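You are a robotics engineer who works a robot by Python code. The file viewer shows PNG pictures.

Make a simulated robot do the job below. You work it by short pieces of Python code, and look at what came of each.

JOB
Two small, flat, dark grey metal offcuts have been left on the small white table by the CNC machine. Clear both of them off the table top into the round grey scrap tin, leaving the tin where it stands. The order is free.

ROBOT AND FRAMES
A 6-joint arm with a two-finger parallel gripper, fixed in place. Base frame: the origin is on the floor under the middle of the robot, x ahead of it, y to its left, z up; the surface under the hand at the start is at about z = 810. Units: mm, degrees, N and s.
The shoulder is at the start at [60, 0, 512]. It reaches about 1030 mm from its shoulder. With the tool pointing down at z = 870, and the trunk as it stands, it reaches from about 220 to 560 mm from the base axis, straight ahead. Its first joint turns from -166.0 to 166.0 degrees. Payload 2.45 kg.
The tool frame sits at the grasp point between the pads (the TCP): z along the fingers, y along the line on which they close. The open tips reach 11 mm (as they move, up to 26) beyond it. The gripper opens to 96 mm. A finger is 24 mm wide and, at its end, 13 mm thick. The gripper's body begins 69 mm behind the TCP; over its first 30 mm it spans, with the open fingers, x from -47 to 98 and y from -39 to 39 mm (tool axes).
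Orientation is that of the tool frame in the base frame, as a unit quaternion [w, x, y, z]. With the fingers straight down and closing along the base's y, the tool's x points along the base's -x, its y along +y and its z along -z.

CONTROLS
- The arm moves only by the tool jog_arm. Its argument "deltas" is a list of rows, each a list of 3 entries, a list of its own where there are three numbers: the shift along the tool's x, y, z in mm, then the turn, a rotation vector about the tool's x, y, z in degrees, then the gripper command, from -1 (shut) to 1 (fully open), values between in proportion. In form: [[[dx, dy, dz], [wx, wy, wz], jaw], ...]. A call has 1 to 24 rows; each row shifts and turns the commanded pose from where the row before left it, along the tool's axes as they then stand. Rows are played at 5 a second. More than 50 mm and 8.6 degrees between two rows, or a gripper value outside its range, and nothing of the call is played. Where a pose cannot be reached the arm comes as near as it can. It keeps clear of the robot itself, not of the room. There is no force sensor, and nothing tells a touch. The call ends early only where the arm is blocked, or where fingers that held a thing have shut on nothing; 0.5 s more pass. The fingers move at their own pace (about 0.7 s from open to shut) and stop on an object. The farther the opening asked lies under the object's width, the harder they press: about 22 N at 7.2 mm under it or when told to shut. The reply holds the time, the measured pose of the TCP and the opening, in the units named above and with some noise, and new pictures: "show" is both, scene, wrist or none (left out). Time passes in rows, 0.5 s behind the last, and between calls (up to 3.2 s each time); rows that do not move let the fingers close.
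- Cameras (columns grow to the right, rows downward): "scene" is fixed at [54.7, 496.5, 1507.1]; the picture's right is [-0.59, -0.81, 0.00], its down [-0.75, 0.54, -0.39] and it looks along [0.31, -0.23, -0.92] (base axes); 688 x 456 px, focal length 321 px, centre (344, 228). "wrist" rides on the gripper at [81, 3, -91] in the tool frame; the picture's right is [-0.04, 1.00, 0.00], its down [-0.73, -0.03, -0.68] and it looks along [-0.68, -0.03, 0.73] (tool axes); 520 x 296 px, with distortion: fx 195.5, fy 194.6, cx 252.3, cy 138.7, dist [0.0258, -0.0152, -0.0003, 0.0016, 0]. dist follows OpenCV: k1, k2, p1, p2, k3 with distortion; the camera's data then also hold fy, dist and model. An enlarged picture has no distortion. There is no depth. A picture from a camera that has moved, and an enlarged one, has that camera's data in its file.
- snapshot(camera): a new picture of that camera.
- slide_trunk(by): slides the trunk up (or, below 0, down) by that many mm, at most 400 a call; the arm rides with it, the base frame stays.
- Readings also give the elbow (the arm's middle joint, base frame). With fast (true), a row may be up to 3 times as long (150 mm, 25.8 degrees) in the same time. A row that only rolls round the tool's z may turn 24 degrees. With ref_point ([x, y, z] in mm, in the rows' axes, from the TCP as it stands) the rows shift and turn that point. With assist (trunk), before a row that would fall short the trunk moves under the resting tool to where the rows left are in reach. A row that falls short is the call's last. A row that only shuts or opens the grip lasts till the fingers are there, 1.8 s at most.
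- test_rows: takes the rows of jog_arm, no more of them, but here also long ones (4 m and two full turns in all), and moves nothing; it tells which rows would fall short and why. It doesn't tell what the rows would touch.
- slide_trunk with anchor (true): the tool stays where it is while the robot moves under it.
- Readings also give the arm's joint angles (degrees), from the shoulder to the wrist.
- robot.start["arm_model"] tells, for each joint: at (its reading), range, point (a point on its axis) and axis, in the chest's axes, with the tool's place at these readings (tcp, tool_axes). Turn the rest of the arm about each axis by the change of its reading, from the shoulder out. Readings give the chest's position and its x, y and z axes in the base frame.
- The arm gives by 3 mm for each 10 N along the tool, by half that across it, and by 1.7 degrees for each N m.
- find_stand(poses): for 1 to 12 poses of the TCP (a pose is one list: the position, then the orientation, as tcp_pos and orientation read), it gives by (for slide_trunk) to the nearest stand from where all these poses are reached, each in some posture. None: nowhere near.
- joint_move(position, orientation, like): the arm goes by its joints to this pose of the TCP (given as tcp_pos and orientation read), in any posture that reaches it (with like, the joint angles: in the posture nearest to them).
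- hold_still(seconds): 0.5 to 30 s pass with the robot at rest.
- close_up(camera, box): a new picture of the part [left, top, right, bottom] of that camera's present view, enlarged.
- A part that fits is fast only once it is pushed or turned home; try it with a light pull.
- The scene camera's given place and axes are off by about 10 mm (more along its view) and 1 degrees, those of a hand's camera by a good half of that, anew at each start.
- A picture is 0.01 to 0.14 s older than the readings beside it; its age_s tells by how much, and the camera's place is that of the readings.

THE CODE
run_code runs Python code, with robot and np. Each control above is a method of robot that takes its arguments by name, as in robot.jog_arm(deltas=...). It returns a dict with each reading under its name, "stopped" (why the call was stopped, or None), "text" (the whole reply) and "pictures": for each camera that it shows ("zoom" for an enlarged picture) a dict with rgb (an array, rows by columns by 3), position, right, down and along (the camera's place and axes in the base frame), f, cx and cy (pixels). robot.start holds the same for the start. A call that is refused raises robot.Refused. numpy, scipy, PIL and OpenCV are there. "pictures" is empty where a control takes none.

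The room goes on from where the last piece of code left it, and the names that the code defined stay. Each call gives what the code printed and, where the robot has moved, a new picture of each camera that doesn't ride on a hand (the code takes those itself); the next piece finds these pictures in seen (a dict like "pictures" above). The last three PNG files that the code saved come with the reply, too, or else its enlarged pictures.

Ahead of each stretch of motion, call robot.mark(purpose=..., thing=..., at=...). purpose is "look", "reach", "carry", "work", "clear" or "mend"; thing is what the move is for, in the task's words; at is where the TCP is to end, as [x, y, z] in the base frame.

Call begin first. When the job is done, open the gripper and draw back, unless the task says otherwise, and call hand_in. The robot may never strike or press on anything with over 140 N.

Request:
begin()

```text
The code runs in /workdir/runs/start0.
t: 0.0
tcp_pos: [486.3, 56.7, 846.6]
orientation: [0.0, 0.0, 1.0, 0.0]
width: 96.0
joint angles: [-7.7, 4.4, 0.0, 69.5, 0.0, 106.1, 7.7]
elbow: [130.9, 11.2, 926.8]
trunk travel left (down, up): [-47.0, 103.0]
chest position: [0.2, -0.1, 512.5]
chest axes: [[1.0, 0.0, -0.0001], [0.0, 1.0, -0.0001], [0.0001, 0.0001, 1.0]]
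at 0 s; pictures: scene
```

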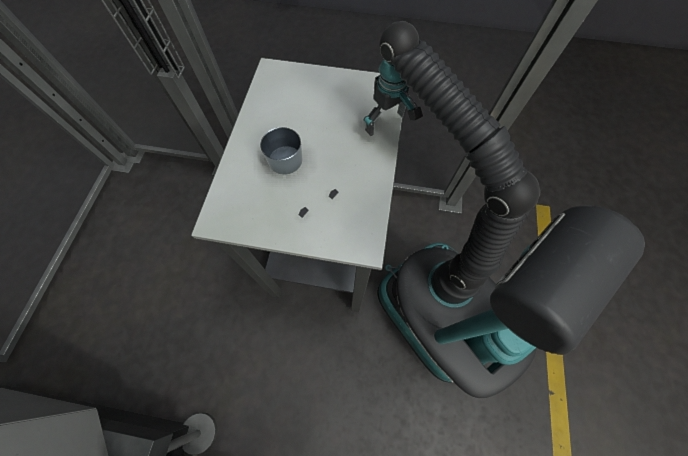

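```python
print({k:v for k,v in robot.start.items() if k!='pictures'})
from PIL import Image
def save(p,name,scale=1):
    im=Image.fromarray(np.asarray(p['rgb']).astype(np.uint8))
    if scale!=1: im=im.resize((int(im.width*scale),int(im.height*scale)),Image.LANCZOS)
    im.save(name)
def info(p): return {k:(v if k!='rgb' else v.shape) for k,v in p.items()}
print(info(robot.start['pictures']['scene']))
z1=robot.close_up(camera='scene',box=[245,115,365,230]); print(z1['text']); print(info(z1['pictures']['zoom']))
save(z1['pictures']['zoom'],'z1.png')
w=robot.snapshot(camera='wrist'); print(info(w['pictures']['wrist']))
save(w['pictures']['wrist'],'w.png',2)
z2=robot.close_up(camera='scene',box=[290,180,350,225]); save(z2['pictures']['zoom'],'z2.png');print(info(z2['pictures']['zoom']))
```

```text
{'stopped': None, 'text': 't: 0.0\ntcp_pos: [486.3, 56.7, 846.6]\norientation: [0.0, 0.0, 1.0, 0.0]\nwidth: 96.0\njoint angles: [-7.7, 4.4, 0.0, 69.5, 0.0, 106.1, 7.7]\nelbow: [130.9, 11.2, 926.8]\ntrunk travel left (down, up): [-47.0, 103.0]\nchest position: [0.2, -0.1, 512.5]\nchest axes: [[1.0, 0.0, -0.0001], [0.0, 1.0, -0.0001], [0.0001, 0.0001, 1.0]]', 't': 0.0, 'tcp_pos': [486.3, 56.7, 846.6], 'orientation': [0.0, 0.0, 1.0, 0.0], 'width': 96.0, 'joint angles': [-7.7, 4.4, 0.0, 69.5, 0.0, 106.1, 7.7], 'elbow': [130.9, 11.2, 926.8], 'trunk travel left (down, up)': [-47.0, 103.0], 'chest position': [0.2, -0.1, 512.5], 'chest axes': [[1.0, 0.0, -0.0001], [0.0, 1.0, -0.0001], [0.0001, 0.0001, 1.0]], 'arm_model': {'at': [-7.66, 4.37, 0.0, 69.51, 0.0, 106.12, 7.66], 'range': [[-164.0, 164.0], [-84.0, 118.0], [0.0, 0.0], [2.0, 147.0], [-164.0, 164.0], [-115.0, 115.0], [-172.0, 172.0]], 'point': [[60.0, 0.0, -174.9], [60.0, -0.1, 0.1], [69.4, 1.2, 124.5], [130.9, 9.4, 411.8], [236.9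, 23.7, 484.4], [485.5, 57.1, 557.0], [485.5, 57.1, 487.0]], 'axis': [[0.0001, 0.0001, -1.0], [-0.1333, 0.9911, 0.0001], [0.0, 0.0, 0.0], [-0.1333, 0.9911, 0.0001], [0.9521, 0.128, 0.2778], [-0.1332, 0.9911, 0.0001], [0.0001, 0.0001, -1.0]], 'slides': [False, False, False, False, False, False, False], 'tcp': [485.5, 57.1, 335.4], 'tool_axes': [[-1.0, 0.0001, -0.0001], [0.0001, 1.0, 0.0001], [0.0001, 0.0001, -1.0]]}}
{'position': array([  54.7,  496.5, 1507.1]), 'right': array([-0.5864, -0.8101,  0.    ]), 'down': array([-0.7476,  0.5411, -0.3852]), 'along': array([ 0.312 , -0.2258, -0.9229]), 'f': 320.8, 'cx': 344.0, 'cy': 228.0, 'age_s': 0.123, 'rgb': (456, 688, 3)}
3.96 times; it has an f, cx and cy of its own
{'position': array([  54.7,  496.5, 1507.1]), 'right': array([-0.5864, -0.8101,  0.    ]), 'down': array([-0.7476,  0.5411, -0.3852]), 'along': array([ 0.312 , -0.2258, -0.9229]), 'f': 1271.9, 'cx': 498.6, 'cy': 448.1, 'age_s': 0.123, 'rgb': (456, 688, 3)}
{'position': array([405.4,  60. , 938. ]), 'right': array([ 0.0405,  0.9992, -0.001 ]), 'down': array([ 0.7342, -0.0291,  0.6783]), 'along': array([ 0.6777, -0.0283, -0.7348]), 'f': 195.5, 'cx': 252.3, 'cy': 138.7, 'fy': 194.6, 'dist': array([ 0.0258, -0.0152, -0.0003,  0.0016,  0.    ]), 'model': 'radial', 'age_s': 0.127, 'rgb': (296, 520, 3)}
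{'position': array([  54.7,  496.5, 1507.1]), 'right': array([-0.5864, -0.8101,  0.    ]), 'down': array([-0.7476,  0.5411, -0.3852]), 'along': array([ 0.312 , -0.2258, -0.9229]), 'f': 3250.4, 'cx': 587.2, 'cy': 486.4, 'age_s': 0.123, 'rgb': (456, 688, 3)}
at 0 s; pictures: z1.png, w.png, z2.png
```

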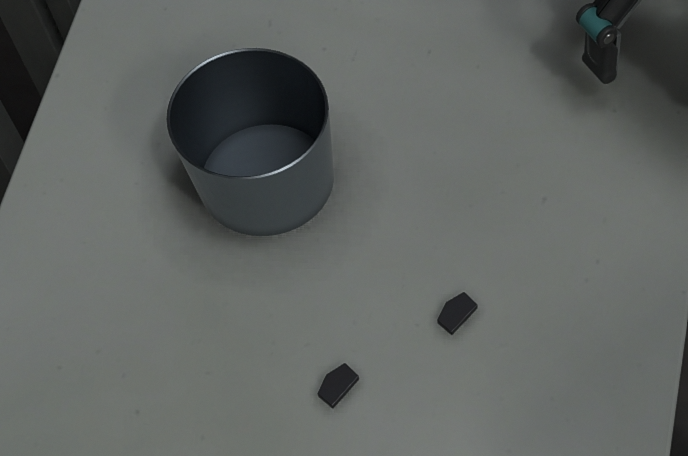

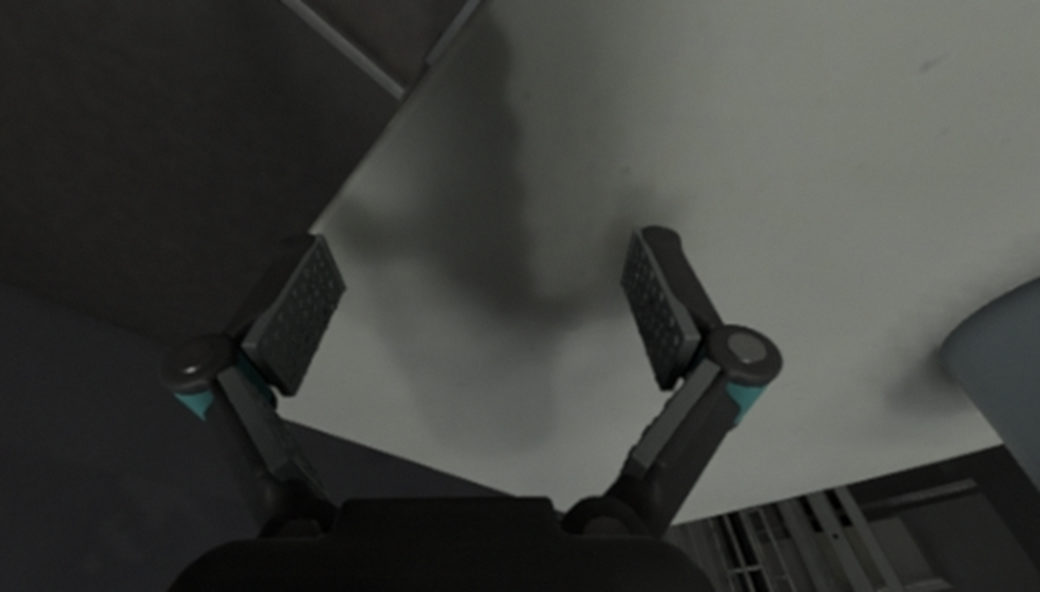

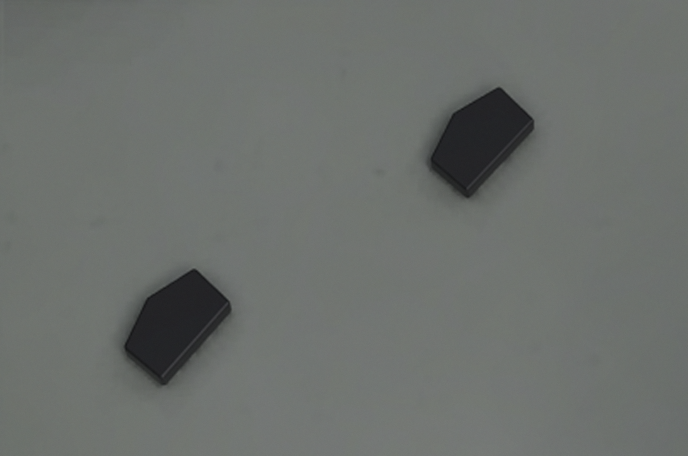

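```python
import cv2
np.set_printoptions(precision=1,suppress=True)
def ray(p,u,v):
    if 'dist' in p and p.get('dist') is not None:
        K=np.array([[p['f'],0,p['cx']],[0,p.get('fy',p['f']),p['cy']],[0,0,1.]])
        x,y=cv2.undistortPoints(np.array([[[u,v]]],float),K,np.array(p['dist'],float))[0,0]
    else: x=(u-p['cx'])/p['f']; y=(v-p['cy'])/p['f']
    d=np.array(p['along'])+x*np.array(p['right'])+y*np.array(p['down'])
    return np.array(p['position'],float),d/np.linalg.norm(d)
def onz(p,u,v,z):
    o,d=ray(p,u,v); return o+d*(z-o[2])/d[2]
def proj(p,P):
    r=np.array(P,float)-p['position']; x=r@p['right']/(r@p['along']); y=r@p['down']/(r@p['along'])
    if p.get('dist') is not None:
        k1,k2,p1,p2,k3=p['dist']; r2=x*x+y*y; s=1+k1*r2+k2*r2*r2
        x,y=x*s+2*p1*x*y+p2*(r2+2*x*x), y*s+p1*(r2+2*y*y)+2*p2*x*y
    return np.array([p['cx']+p['f']*x,p['cy']+p.get('fy',p['f'])*y])
Z2=z2['pictures']['zoom'];Z1=z1['pictures']['zoom'];S0=robot.start['pictures']['scene'];W0=w['pictures']['wrist']
A=[(499,87),(534,121),(467,191),(431,161),(454,113)]
B=[(194,268),(231,303),(162,379),(125,347),(148,298)]
for L in (A,B):
    P=np.array([onz(Z2,u,v,815) for u,v in L]); print(P,P.mean(0)); print([np.linalg.norm(P[i]-P[(i+1)%5]).round(1) for i in range(5)], [np.degrees(np.arctan2(*(P[(i+1)%5]-P[i])[[1,0]])).round(1) for i in range(5)])
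print('table',[onz(S0,u,v,810) for u,v in [(261,58),(192,235),(382,266),(404,73)]])
print('wrist table',[onz(W0,u/2,v/2,810) for u,v in [(490,0),(310,232),(280,418),(520,496),(680,524),(1000,445)]])
for z in (870,880,890,900):
    print(z,[onz(Z1,u,v,z) for u,v in [(167,115),(329,108),(250,48),(245,177)]])
print([onz(Z1,u,v,810) for u,v in [(262,236),(333,185)]])
z3=robot.close_up(camera='scene',box=[250,118,315,183]); save(z3['pictures']['zoom'],'z3.png',1.5)
z4=robot.close_up(camera='scene',box=[345,70,440,150]); save(z4['pictures']['zoom'],'z4.png',1.5)
z5=robot.close_up(camera='scene',box=[170,40,440,290]); save(z5['pictures']['zoom'],'z5.png',1.5)
```

```text
[[386.5 282.8 815. ]
 [373.9 281.4 815. ]
 [367.8 305.5 815. ]
 [379.5 307.9 815. ]
 [387.  295.8 815. ]] [378.9 294.7 815. ]
[np.float64(12.7), np.float64(24.9), np.float64(12.0), np.float64(14.2), np.float64(13.0)] [np.float64(-173.5), np.float64(104.2), np.float64(11.3), np.float64(-58.0), np.float64(-92.3)]
[[388.9 369.8 815. ]
 [376.1 367.8 815. ]
 [369.1 391.8 815. ]
 [381.1 394.3 815. ]
 [388.7 383.  815. ]] [380.8 381.4 815. ]
[np.float64(13.0), np.float64(25.0), np.float64(12.3), np.float64(13.6), np.float64(13.2)] [np.float64(-171.0), np.float64(106.3), np.float64(11.9), np.float64(-56.2), np.float64(-88.9)]
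table [array([888.7, 202.7, 810. ]), array([484. , 623.6, 810. ]), array([165.5, 311. , 810. ]), array([ 587.9, -107.9,  810. ])]
wrist table [array([422. ,  55.2, 810. ]), array([495.5, -22. , 810. ]), array([644.9, -99. , 810. ]), array([796.8,  57.9, 810. ]), array([882.7, 223.5, 810. ]), array([706.6, 411.7, 810. ])]
870 [array([566.7, 375.4, 870. ]), array([513.2, 292.6, 870. ]), array([580.6, 307.6, 870. ]), array([500.5, 360.4, 870. ])]
880 [array([558.7, 377.3, 880. ]), array([506. , 295.8, 880. ]), array([572.3, 310.6, 880. ]), array([493.5, 362.5, 880. ])]
890 [array([550.7, 379.2, 890. ]), array([498.8, 299. , 890. ]), array([564.1, 313.6, 890. ]), array([486.5, 364.7, 890. ])]
900 [array([542.6, 381.1, 900. ]), array([491.6, 302.2, 900. ]), array([555.8, 316.5, 900. ]), array([479.5, 366.8, 900. ])]
[array([497.8, 362.3, 810. ]), array([503.6, 304.5, 810. ])]
at 0 s; pictures: z3.png, z4.png, z5.png
```

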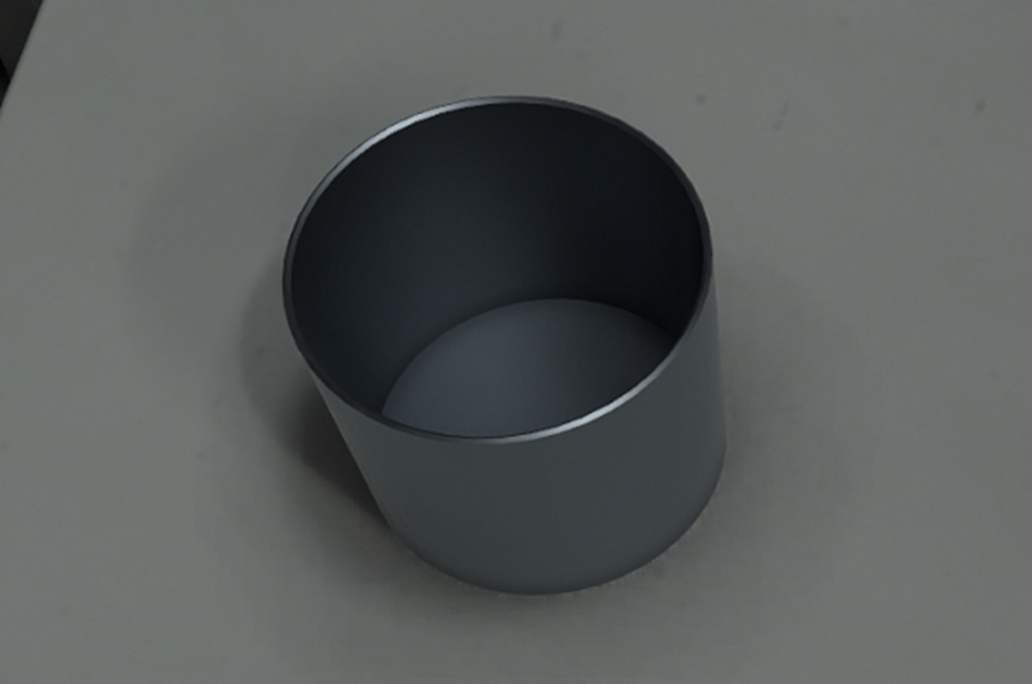

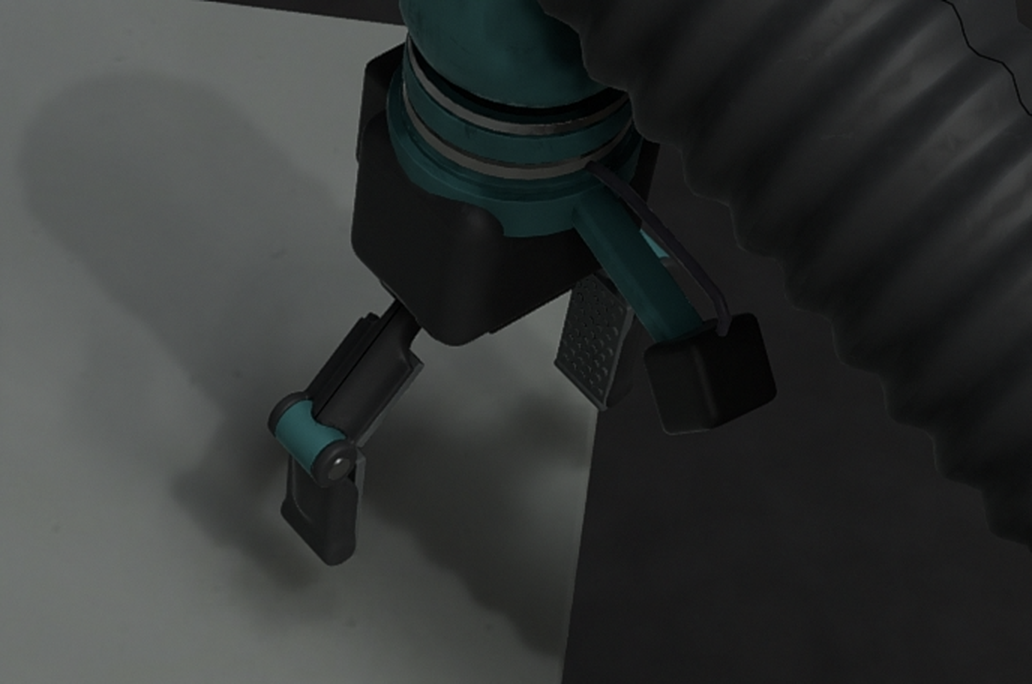

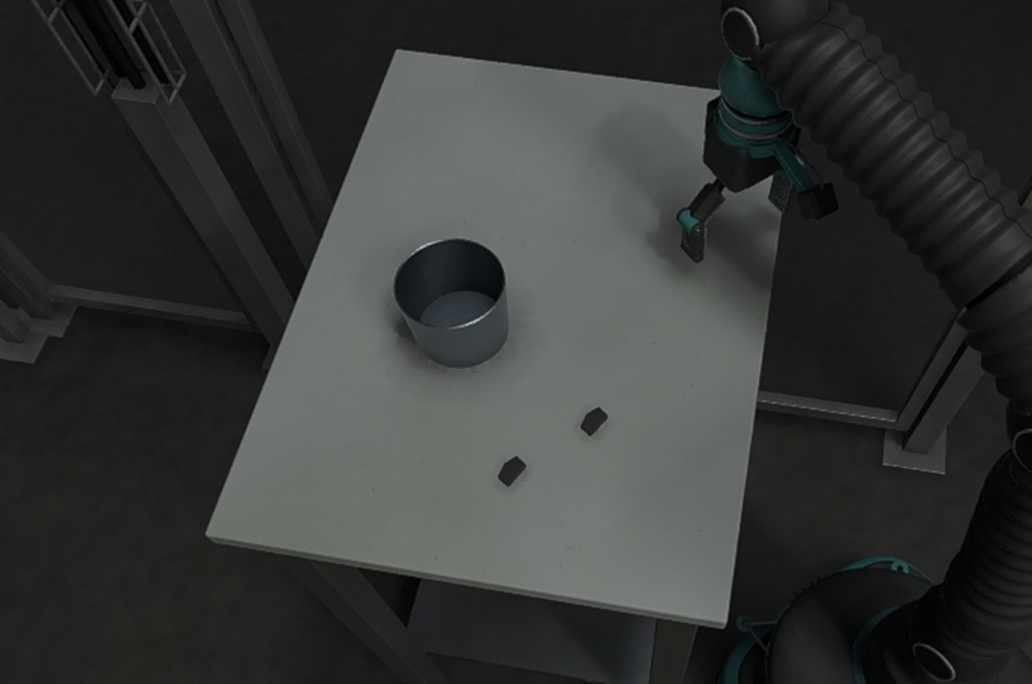

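```python
from scipy.optimize import least_squares
from scipy.spatial.transform import Rotation as Rot, Slerp
Z3=z3['pictures']['zoom']
rim=np.array([(283,280),(296,222),(340,163),(410,116),(510,96),(590,109),(660,151),(703,212),(712,262),(695,325),(640,388),(570,428),(490,443),(410,433),(340,398),(297,340)])/1.5
bot=np.array([(400,533),(450,573),(540,595),(620,578),(690,530),(722,470)])/1.5
def res(x):
    cx,cy,r,h=x
    return [np.linalg.norm(onz(Z3,u,v,810+h)[:2]-[cx,cy])-r for u,v in rim]+[np.linalg.norm(onz(Z3,u,v,810)[:2]-[cx,cy])-r for u,v in bot]
s=least_squares(res,[535,335,48,70]); print(s.x,s.fun)
R0=Rot.from_quat([0,1,0,0])
def q2R(q): return Rot.from_quat([q[1],q[2],q[3],q[0]])
def R2q(R): x,y,z,w_=R.as_quat(); return [float(w_),float(x),float(y),float(z)]
def Ryaw(a): return Rot.from_euler('z',a,degrees=True)*R0
for yaw in (10,):
  for zt in (860,880,920,940):
    poses=[[379,295,835]+R2q(Ryaw(10)),[381,381,835]+R2q(Ryaw(10)),[381,381,920]+R2q(Ryaw(10)),[s.x[0],s.x[1],zt]+R2q(Ryaw(yaw))]
    print(zt,robot.find_stand(poses=[[float(a) for a in p] for p in poses])['text'])
```

```text
[538.7 334.5  48.5  61.4] [ 0.6  0.6  0.1  0.4 -0.  -0.3 -0.6  0.1  0.5  0.4 -0.2  0.1  0.   0.1
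  0.6  0.2 -2.8 -0.9  1.1  1.2  0.5 -1.7]
860 by: 100.0
880 by: 100.0
920 by: None
940 by: None
at 0 s; pictures: scene
```

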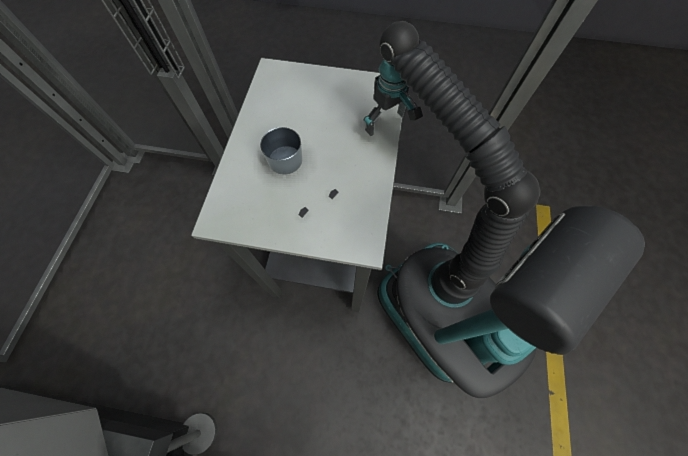

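```python
am=robot.start['arm_model']
def fk(q,chest=(0.2,-0.1,512.5)):
    T=np.eye(4)
    for i in range(7):
        ax=np.array(am['axis'][i]); 
        if np.linalg.norm(ax)<.5: continue
        R=Rot.from_rotvec(ax/np.linalg.norm(ax)*np.radians(q[i]-am['at'][i])).as_matrix(); p=np.array(am['point'][i])
        M=np.eye(4);M[:3,:3]=R;M[:3,3]=p-R@p; T=T@M
    return T[:3,:3]@am['tcp']+T[:3,3]+chest, Rot.from_matrix(T[:3,:3]@np.array(am['tool_axes']).T)
def ik(P,R,chest=(0.2,-0.1,512.5),q0=None):
    idx=[0,1,3,4,5,6]
    def full(x): q=np.zeros(7); q[idx]=x; return q
    def r(x):
        p,Rr=fk(full(x),chest); return np.r_[p-P,(Rr*R.inv()).as_rotvec()*300]
    s=least_squares(r,np.array(am['at'] if q0 is None else q0)[idx]); return full(s.x),np.linalg.norm(s.fun).round(1)
TIN=np.array([538,335.])
u=(TIN-[60,0]);u=u/np.linalg.norm(u)
def Rlean(yaw,lean,u=u): return Rot.from_rotvec(np.array([u[1],-u[0],0])*np.radians(lean))*Ryaw(yaw)
print(Rlean(10,20).apply([0,0,1])*100)
for dz in (0,50,100):
    ch=(0.2,-.1,512.5+dz); print('trunk',dz)
    for P in ([379,295,835],[379,295,900],[381,381,835],[381,381,900]): print(P,ik(np.array(P),Ryaw(10),ch))
    for lean in (0,10,15,20,25):
        print(lean,ik(np.array([530,330,925]),Rlean(10,lean),ch),ik(np.array([530,330,880]),Rlean(10,lean),ch))
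```

```text
[ 28.   19.6 -94. ]
trunk 0
[379, 295, 835] (array([-42.8,   4.4,   0. ,  71.5,  -0. , 104.1,  32.8]), np.float64(0.0))
[379, 295, 900] (array([-42.8,   9.4,   0. ,  54.5,  -0. , 116.1,  32.8]), np.float64(0.0))
[381, 381, 835] (array([-49.9,  14.5,   0. ,  58.4,   0. , 107.1,  39.9]), np.float64(0.0))
[381, 381, 900] (array([-49.9,  22.4,   0. ,  35.2,  -0. , 122.4,  39.9]), np.float64(0.0))
0 (array([-35.1,  35.9,   0. ,  11.5,  -0. , 128.6,  25.1]), np.float64(45.8)) (array([-35.1,  38.5,   0. ,  11.5,  -0. , 128.6,  25.1]), np.float64(16.5))
10 (array([-35.1,  34.5,   0. ,  11.5,  -0. , 122.1,  25.1]), np.float64(20.4)) (array([-35.1,  28.2,   0. ,  29.8,  -0. , 112. ,  25.1]), np.float64(0.0))
15 (array([-35.1,  33.9,   0. ,  11.5,  -0. , 118.9,  25.1]), np.float64(7.0)) (array([-35.1,  22.1,   0. ,  40.7,  -0. , 102.2,  25.1]), np.float64(0.0))
20 (array([-35.1,  25.5,   0. ,  27.6,  -0. , 106.9,  25.1]), np.float64(0.0)) (array([-35.1,  17.4,   0. ,  48.9,  -0. ,  93.6,  25.1]), np.float64(0.0))
25 (array([-35.1,  18.9,   0. ,  40.1,  -0. ,  96.1,  25.1]), np.float64(0.0)) (array([-35.1,  13.4,   0. ,  56. ,  -0. ,  85.6,  25.1]), np.float64(0.0))
trunk 50
[379, 295, 835] (array([-42.8,   2.3,   0. ,  81.7,   0. ,  96. ,  32.8]), np.float64(0.0))
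[379, 295, 900] (array([-42.8,   5.3,   0. ,  68.1,  -0. , 106.7,  32.8]), np.float64(0.0))
[381, 381, 835] (array([-49.9,  11.8,   0. ,  70. ,   0. ,  98.3,  39.9]), np.float64(0.0))
[381, 381, 900] (array([-49.9,  15.7,   0. ,  54.2,   0. , 110.1,  39.9]), np.float64(0.0))
0 (array([-35.1,  38.8,   0. ,  11.5,  -0. , 128.6,  25.1]), np.float64(13.3)) (array([-35.1,  30.2,   0. ,  34.7,  -0. , 115.1,  25.1]), np.float64(0.0))
10 (array([-35.1,  26.9,   0. ,  32.9,  -0. , 110.2,  25.1]), np.float64(0.0)) (array([-35.1,  20.7,   0. ,  50.6,  -0. ,  98.6,  25.1]), np.float64(0.0))
15 (array([-35.1,  21.4,   0. ,  42.8,  -0. , 100.9,  25.1]), np.float64(0.0)) (array([-35.1,  16.9,   0. ,  57. ,  -0. ,  91.1,  25.1]), np.float64(0.0))
20 (array([-35.1,  16.9,   0. ,  50.6,  -0. ,  92.5,  25.1]), np.float64(0.0)) (array([-35.1,  13.3,   0. ,  62.9,  -0. ,  83.7,  25.1]), np.float64(0.0))
25 (array([-35.1,  13. ,   0. ,  57.4,  -0. ,  84.6,  25.1]), np.float64(0.0)) (array([-35.1,  10.1,   0. ,  68.4,  -0. ,  76.5,  25.1]), np.float64(0.0))
trunk 100
[379, 295, 835] (array([-42.8,   1.3,   0. ,  90.3,   0. ,  88.4,  32.8]), np.float64(0.0))
[379, 295, 900] (array([-42.8,   2.8,   0. ,  78.8,   0. ,  98.4,  32.8]), np.float64(0.0))
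[381, 381, 835] (array([-49.9,  10.4,   0. ,  79.3,   0. ,  90.3,  39.9]), np.float64(0.0))
[381, 381, 900] (array([-49.9,  12.4,   0. ,  66.8,   0. , 100.8,  39.9]), np.float64(0.0))
0 (array([-35.1,  29.3,   0. ,  37. ,  -0. , 113.7,  25.1]), np.float64(0.0)) (array([-35.1,  24.6,   0. ,  52. ,  -0. , 103.3,  25.1]), np.float64(0.0))
10 (array([-35.1,  20.3,   0. ,  52.1,  -0. ,  97.6,  25.1]), np.float64(0.0)) (array([-35.1,  17.5,   0. ,  63.3,  -0. ,  89.2,  25.1]), np.float64(0.0))
15 (array([-35.1,  16.5,   0. ,  58.3,  -0. ,  90.1,  25.1]), np.float64(0.0)) (array([-35.1,  14.2,   0. ,  68.6,  -0. ,  82.2,  25.1]), np.float64(0.0))
20 (array([-35.1,  13.1,   0. ,  64.1,  -0. ,  82.8,  25.1]), np.float64(0.0)) (array([-35.1,  11.2,   0. ,  73.6,  -0. ,  75.3,  25.1]), np.float64(0.0))
25 (array([-35.1,   9.8,   0. ,  69.5,  -0. ,  75.6,  25.1]), np.float64(0.0)) (array([-35.1,   8.3,   0. ,  78.4,  -0. ,  68.3,  25.1]), np.float64(0.0))
at 0 s; pictures: none, as the robot has not moved
```

```python
f1=robot.close_up(camera='wrist',box=[100,105,200,205])['pictures']['zoom']; save(f1,'f1.png',2)
f2=robot.close_up(camera='wrist',box=[290,105,390,205])['pictures']['zoom']; save(f2,'f2.png',2)
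f3=robot.close_up(camera='wrist',box=[260,0,520,148])['pictures']['zoom']; save(f3,'f3.png',2)
print(info(f1),info(f2))
for p in (f1,f2):
    print([ (2*proj(p,np.array([486.3,56.7,846.6])+R0.apply([x,y,11]))).round(0) for y in (-48,48) for x in (12,-12)])
```

```text
{'position': array([405.4,  60. , 938. ]), 'right': array([ 0.,  1., -0.]), 'down': array([ 0.7, -0. ,  0.7]), 'along': array([ 0.7, -0. , -0.7]), 'f': 576.3, 'cx': 559.9, 'cy': 99.6, 'age_s': 0.127, 'rgb': (295, 520, 3)} {'position': array([405.4,  60. , 938. ]), 'right': array([ 0.,  1., -0.]), 'down': array([ 0.7, -0. ,  0.7]), 'along': array([ 0.7, -0. , -0.7]), 'f': 576.3, 'cx': 4.2, 'cy': 99.6, 'age_s': 0.127, 'rgb': (295, 520, 3)}
[array([668.,  37.]), array([729., 201.]), array([1574.,    7.]), array([1528.,  178.])]
[array([-443.,   37.]), array([-383.,  201.]), array([463.,   7.]), array([417., 178.])]
at 0 s; pictures: f1.png, f2.png, f3.png
```

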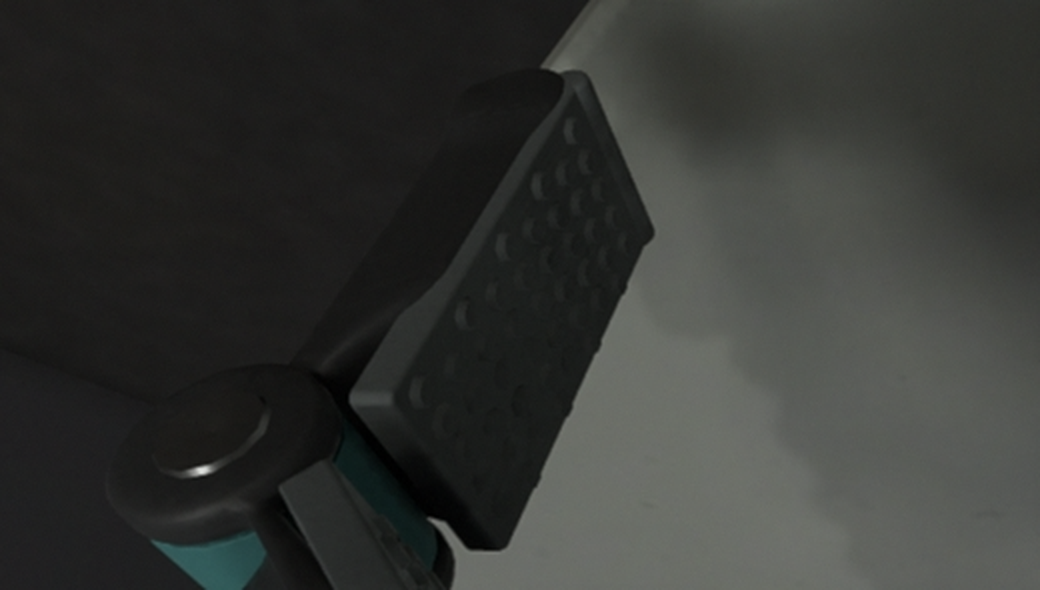

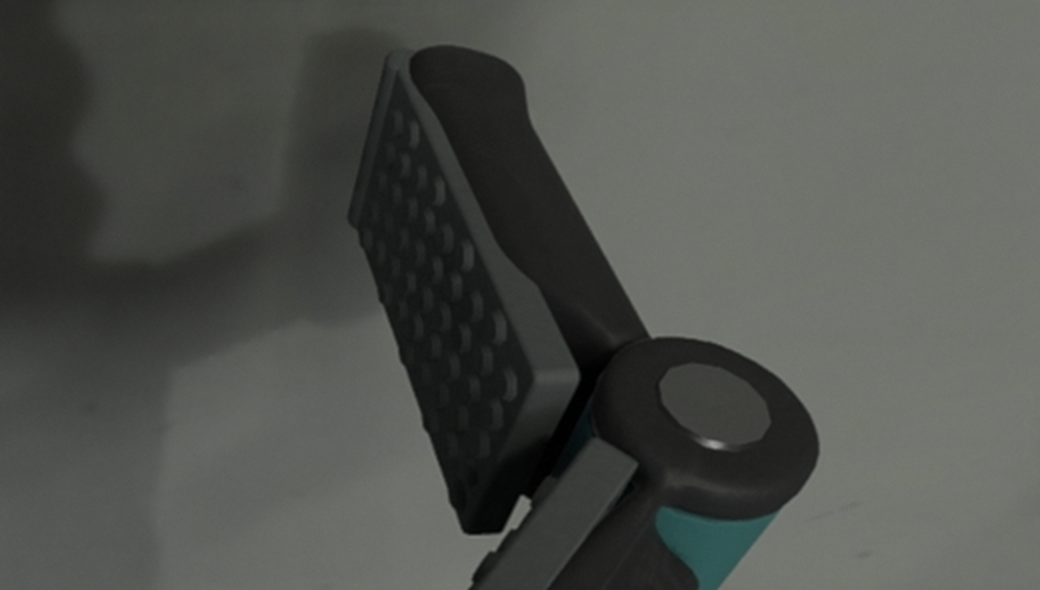

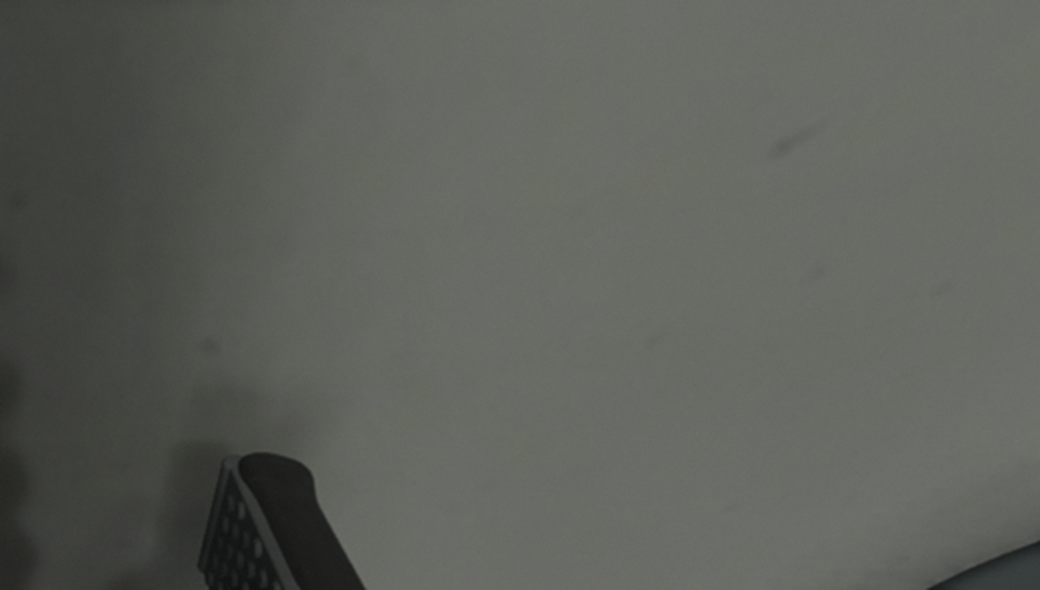

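```python
views=[]
state={'r':robot.start}
def pose(): r=state['r']; return np.array(r['tcp_pos'],float),q2R(r['orientation'])
def jaw(wd): return float(np.clip(wd/48-1,-1,1))
def rows_from(P0,Ra,Ps,Rs,js):
    rows=[];p=P0;R=Ra
    for P,Rn,j in zip(Ps,Rs,js):
        rows.append([[float(a) for a in R.inv().apply(P-p)],[float(a) for a in (R.inv()*Rn).as_rotvec(degrees=True)],float(j)]); p=P;R=Rn
    return rows
def bez(C,t):
    C=[np.array(c,float) for c in C]
    while len(C)>1: C=[a*(1-t)+b*t for a,b in zip(C[:-1],C[1:])]
    return C[0]
def plan(ctrl,R1,n,j0,j1,rw=(0,1),jw=(0,1),start=None):
    P0,Ra=start or pose(); C=[P0]+list(ctrl)
    tt=np.linspace(0,1,400); pts=np.array([bez(C,t) for t in tt]); L=np.r_[0,np.cumsum(np.linalg.norm(np.diff(pts,axis=0),axis=1))]
    k=np.arange(1,n+1)/n; s=0.75*(3*k**2-2*k**3)+0.25*k
    Ps=[bez(C,np.interp(a*L[-1],L,tt)) for a in s]
    sl=Slerp([0,1],Rot.concatenate([Ra,R1])); f=lambda a,w_: float(np.clip((a-w_[0])/(w_[1]-w_[0]),0,1))
    Rs=[sl(f(a,rw)) for a in s]; js=[j0+(j1-j0)*f(a,jw) for a in s]
    return rows_from(P0,Ra,Ps,Rs,js),np.array(Ps),Rs
def go(rows,**k):
    r=robot.jog_arm(deltas=rows,**k); state['r']=r; print(r['text']); return r
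robot.mark(purpose='reach',thing='first metal offcut',at=[379,295,835])
r=robot.slide_trunk(by=60); state['r']=r; print(r['text'])
W1=robot.snapshot(camera='wrist')['pictures']['wrist']; pose1=pose()
g1=robot.close_up(camera='wrist',box=[260,0,520,148])['pictures']['zoom']
g1b=robot.close_up(camera='wrist',box=[260,100,520,248])['pictures']['zoom']
rows,Ps,Rs=plan([[400,250,915],[379,295,885]],Ryaw(10),10,1,jaw(44),jw=(0.1,0.8))
t=robot.test_rows(deltas=rows); print(t['text']); print(Ps)
save(W1,'w1.png',2)
```

```text
t: 1.3
tcp_pos: [484.9, 58.5, 906.9]
orientation: [0.0, 0.0, 1.0, 0.0]
width: 96.0
joint angles: [-7.7, 4.3, 0.0, 69.6, 0.0, 106.1, 7.7]
elbow: [129.3, 13.1, 985.9]
trunk travel left (down, up): [-107.0, 43.0]
chest position: [-0.4, -0.3, 571.3]
chest axes: [[1.0, 0.0, 0.0], [0.0, 1.0, -0.0001], [0.0, 0.0001, 1.0]]
every row is in reach
[[480.   69.5 907.3]
 [471.3  89.2 908. ]
 [459.7 115.3 908.5]
 [446.2 145.7 908.6]
 [431.7 178.3 907.8]
 [417.1 210.8 905.7]
 [403.6 241.  902.1]
 [392.  266.6 896.8]
 [383.5 285.2 890.3]
 [379.  295.  885. ]]
at 1 s; pictures: scene, w1.png
```

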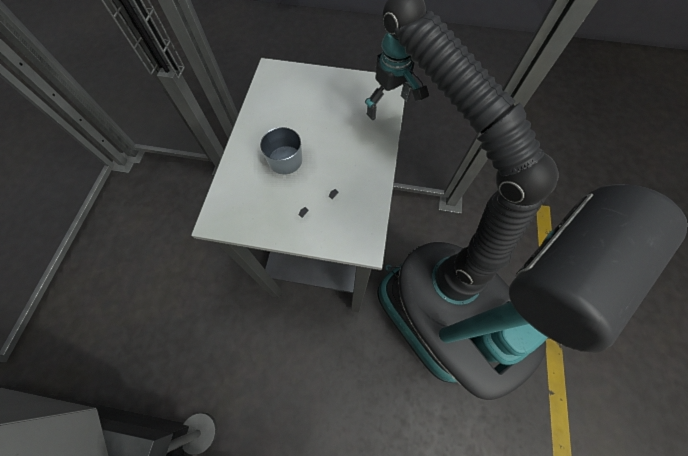

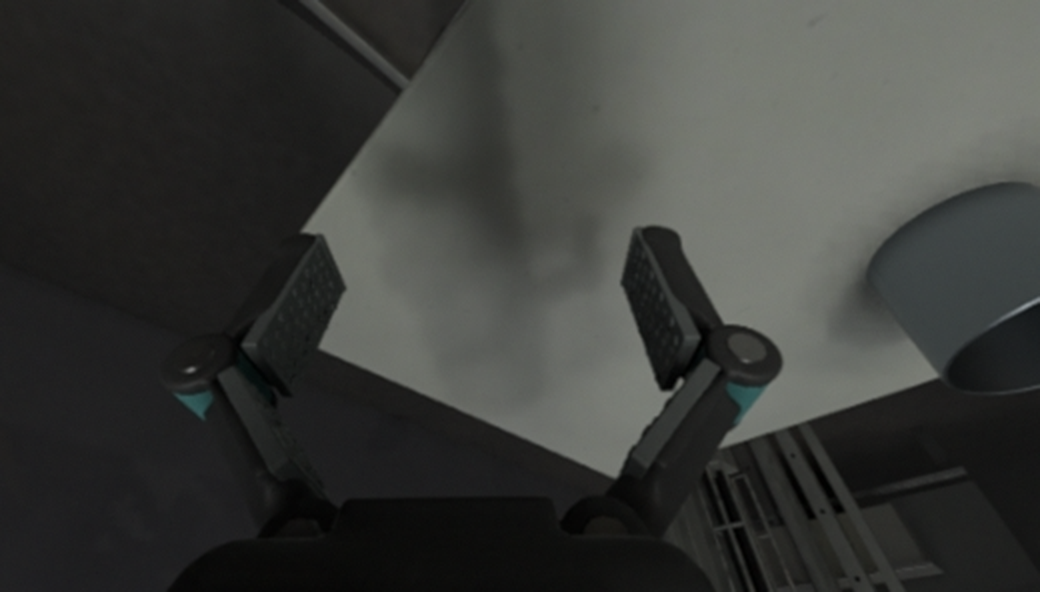

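```python
r=go(rows,show='wrist'); W2=r['pictures']['wrist']; pose2=pose(); r2=r
print(fk(r['joint angles'],r['chest position'])[0], W2['position'])
save(W2,'w2.png',2)
```

```text
t: 3.8
tcp_pos: [380.3, 293.9, 886.6]
orientation: [0.0, -0.087, 0.996, 0.0]
width: 43.9
joint angles: [-42.5, 4.0, 0.0, 73.3, 0.0, 102.7, 32.5]
elbow: [110.2, 47.3, 982.9]
joints allow a turn about the tool's z of: [140.0, -200.0]
trunk travel left (down, up): [-107.0, 43.0]
chest position: [-0.4, -0.3, 571.3]
chest axes: [[1.0, 0.0, 0.0], [0.0, 1.0, -0.0002], [0.0, 0.0002, 1.0]]
[380.1 293.3 885.6] [300.5 282.4 975.8]
at 4 s; pictures: scene, w2.png
```

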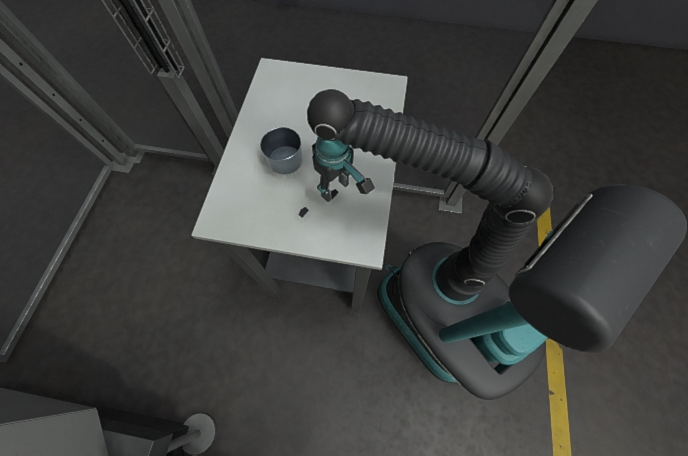

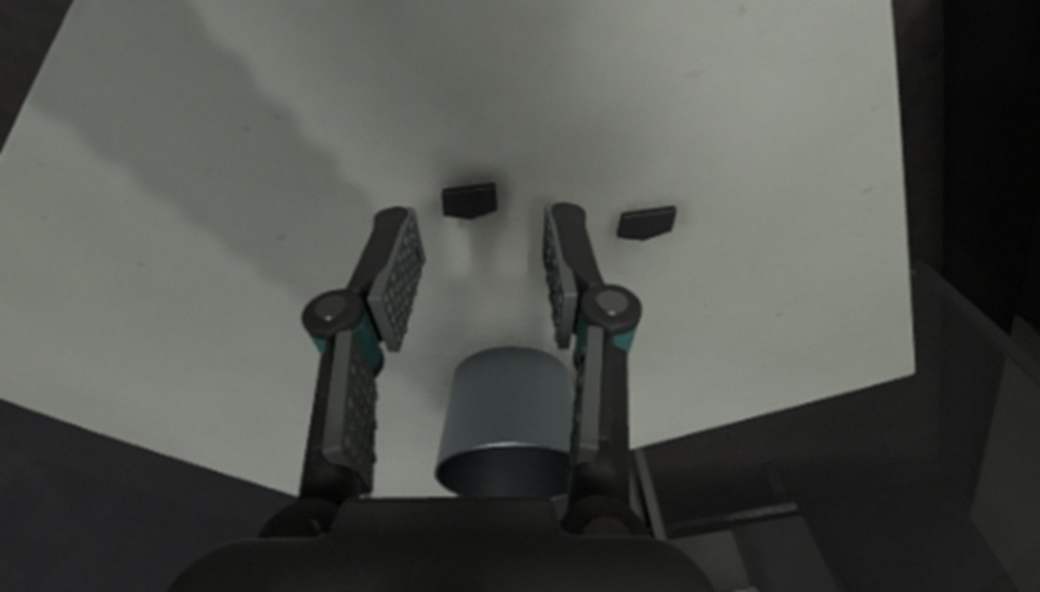

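```python
def bright(p,name,scale=2,gamma=0.6):
    a=(np.asarray(p['rgb'])/255.)**gamma*255; save({'rgb':a},name,scale)
h1=robot.close_up(camera='wrist',box=[195,85,290,139])['pictures']['zoom']; bright(h1,'h1.png')
h2=robot.close_up(camera='wrist',box=[280,87,367,136])['pictures']['zoom']; bright(h2,'h2.png')
h3=robot.close_up(camera='scene',box=[290,160,385,223])['pictures']['zoom']; bright(h3,'h3.png',1.5)
np.set_printoptions(precision=3,suppress=True)
print(info(h1),info(h2),info(h3))
```

```text
{'position': array([300.5, 282.4, 975.8]), 'right': array([-0.135,  0.991, -0.001]), 'down': array([0.728, 0.1  , 0.678]), 'along': array([ 0.672,  0.091, -0.735]), 'f': 1067.4, 'cx': 313.5, 'cy': 293.8, 'age_s': 0.109, 'rgb': (295, 520, 3)} {'position': array([300.5, 282.4, 975.8]), 'right': array([-0.135,  0.991, -0.001]), 'down': array([0.728, 0.1  , 0.678]), 'along': array([ 0.672,  0.091, -0.735]), 'f': 1176.7, 'cx': -165.2, 'cy': 311.4, 'age_s': 0.109, 'rgb': (295, 520, 3)} {'position': array([  54.7,  496.5, 1507.1]), 'right': array([-0.586, -0.81 ,  0.   ]), 'down': array([-0.748,  0.541, -0.385]), 'along': array([ 0.312, -0.226, -0.923]), 'f': 2321.7, 'cx': 391.0, 'cy': 492.2, 'age_s': 0.139, 'rgb': (456, 688, 3)}
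at 4 s; pictures: h1.png, h2.png, h3.png
```

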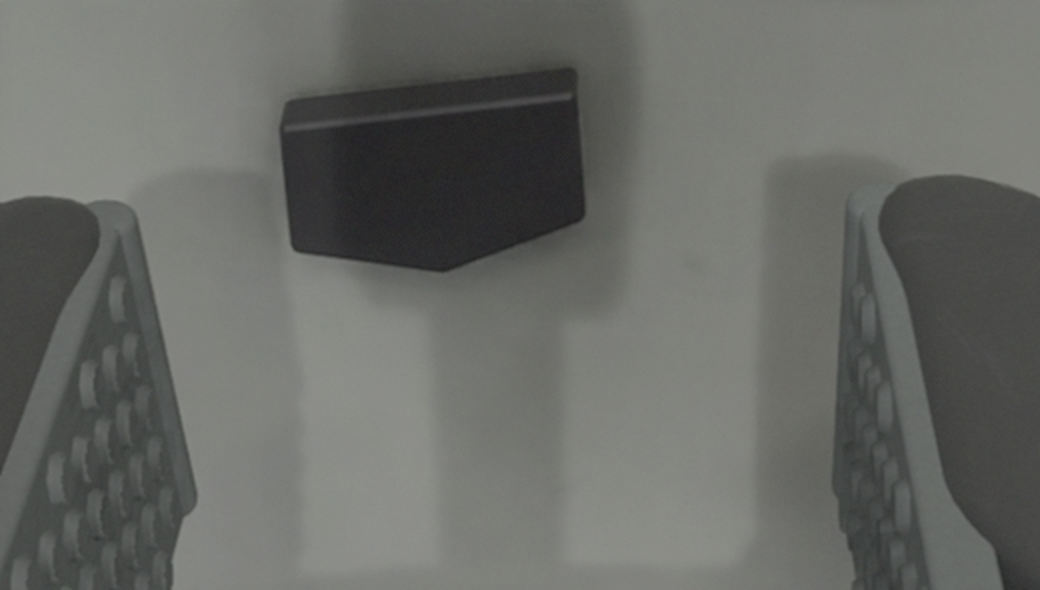

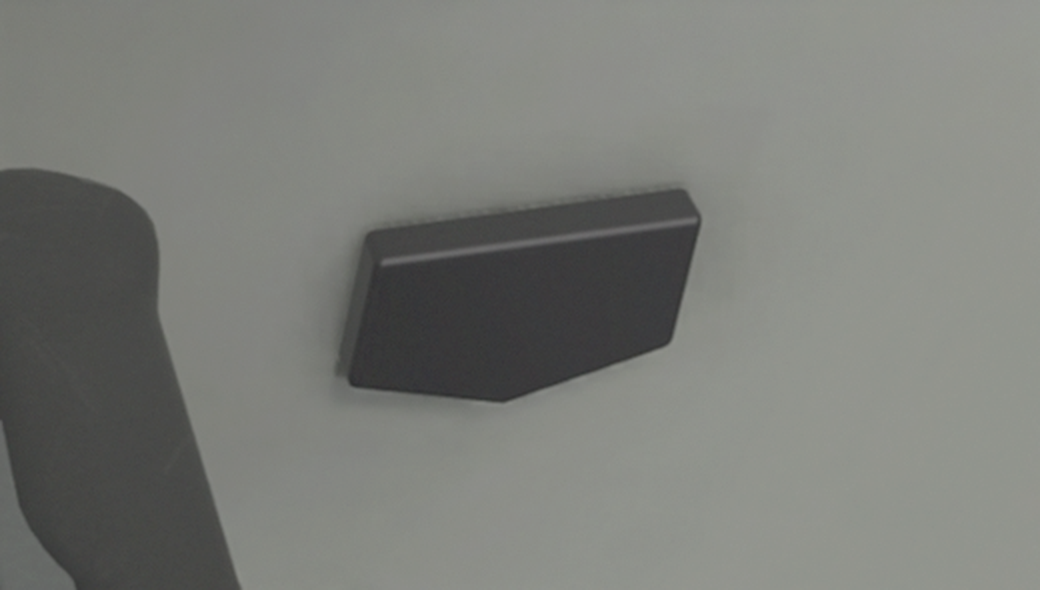

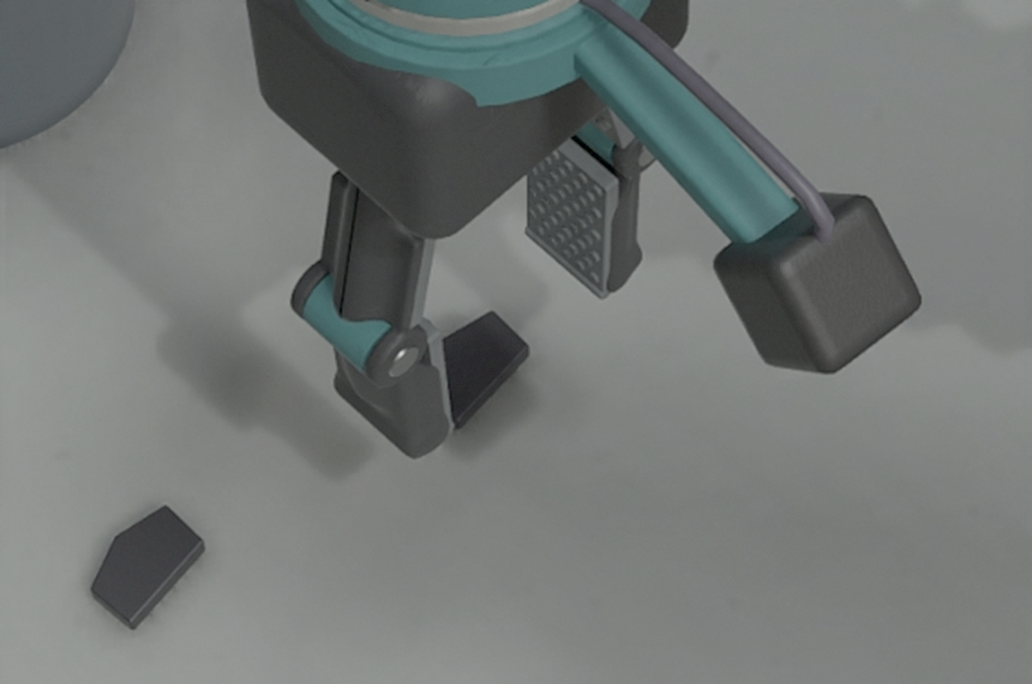

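```python
OFF=np.array([80.9,3.3,-91.4])
def camM(p): return np.array([p['right'],p['down'],p['along']]).T
Mc=R0.inv().as_matrix()@camM(W0)
def toolpose(p):
    R=Rot.from_matrix(camM(p)@Mc.T); return p['position']-R.apply(OFF),R
for p in (W0,W1,W2): P,R=toolpose(p); print(P,(R*R0.inv()).as_rotvec(degrees=True))
def iswrist(p): return p['position'][2]<1400
def corr(p,x):
    q=dict(p)
    if iswrist(p):
        P,R=toolpose(p); q['position']=p['position']+R.apply(x[0:3]); M=(R*Rot.from_rotvec(x[3:6],degrees=True)*R.inv()).as_matrix()@camM(p)
    else:
        q['position']=p['position']+x[6:9]; M=Rot.from_rotvec(x[9:12],degrees=True).as_matrix()@camM(p)
    q['right'],q['down'],q['along']=M.T; return q
def px(u,v,s): return np.array([(u+.5)/s-.5,(v+.5)/s-.5])
# subpixel table edges
from scipy.ndimage import map_coordinates,gaussian_filter
def edge(p,a,b,n=6,rng=4):
    g=np.asarray(p['rgb']).astype(float).mean(2); a=np.array(a,float);b=np.array(b,float); d=(b-a)/np.linalg.norm(b-a); nn=np.array([-d[1],d[0]]); out=[]
    for t in np.linspace(0,1,n):
        c=a+(b-a)*t; ss=np.arange(-rng,rng+.01,.1)
        prof=np.mean([map_coordinates(g,[(c[1]+k*d[1]+ss*nn[1]),(c[0]+k*d[0]+ss*nn[0])],order=3,mode='nearest') for k in (-2,-1,0,1,2)],0)
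        gr=np.abs(np.gradient(gaussian_filter(prof,3))); out.append(c+nn*ss[gr.argmax()])
    return out
S2=seen['scene']
# edges: 0 near (robot side), 1 -y/far right, 2 far, 3 left
E=[(S0,0,(383,255),(399,125)),(S2,1,(270,59),(400,75)),(S0,2,(258,66),(196,225)),
   (W0,0,(236,12),(160,109)),(W0,1,(155,214),(240,242)),(W0,2,(350,259),(490,226)),
   (W1,0,(228,9),(156,109)),(W1,1,(168,179),(300,236)),(W1,2,(370,220),(460,192)),
   (W2,0,(33,8),(5,66)),(W2,1,(8,202),(140,245)),(W2,2,(325,222),(450,189)),(W2,3,(447,8),(456,178))]
EP=[(p,k,edge(p,a,b)) for p,k,a,b in E]
for p,k,pts in EP: print(k,np.array([onz(p,*q,810)[:2] for q in (pts[0],pts[-1])]).round(0).tolist())
print([onz(f3,*px(u,v,2),810) for u,v in [(208,346),(783,147)]])
print([onz(Z3,*px(u,v,1.5),810) for u,v in [(701,98),(980,105),(557,30),(780,120)]],onz(Z1,544,199,810),onz(Z2,378,171,810))
print([onz(W2,*px(u,v,2),810) for u,v in [(281,237),(246,128)]],onz(h1,*px(694,264,2),810))
bright(g1,'g1.png',2,1)
```

```text
[486.3  56.7 846.6] [-0. -0. -0.]
[485.337  57.519 907.136] [-0.062 -0.023  0.013]
[380.751 293.34  884.423] [ 0.012 -0.016 10.087]
0 [[184.0, 293.0], [445.0, 24.0]]
1 [[871.0, 182.0], [588.0, -93.0]]
2 [[867.0, 228.0], [505.0, 607.0]]
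0 [[426.0, 48.0], [488.0, -16.0]]
1 [[658.0, -84.0], [766.0, 24.0]]
2 [[863.0, 238.0], [712.0, 400.0]]
0 [[434.0, 38.0], [526.0, -56.0]]
1 [[660.0, -85.0], [902.0, 155.0]]
2 [[823.0, 291.0], [716.0, 404.0]]
0 [[347.0, 129.0], [396.0, 79.0]]
1 [[650.0, -81.0], [820.0, 92.0]]
2 [[645.0, 467.0], [513.0, 606.0]]
3 [[308.0, 421.0], [488.0, 595.0]]
[array([473.252,  99.888, 810.   ]), array([443.381, 182.452, 810.   ])]
[array([599.76 , 249.001, 810.   ]), array([555.782, 192.075, 810.   ]), array([640.263, 267.349, 810.   ]), array([581.944, 236.4  , 810.   ])] [414.565 199.805 810.   ] [387.13  318.458 810.   ]
[array([439.212, 182.532, 810.   ]), array([381.191, 182.34 , 810.   ])] [410.89  303.523 810.   ]
at 4 s; pictures: g1.png
```

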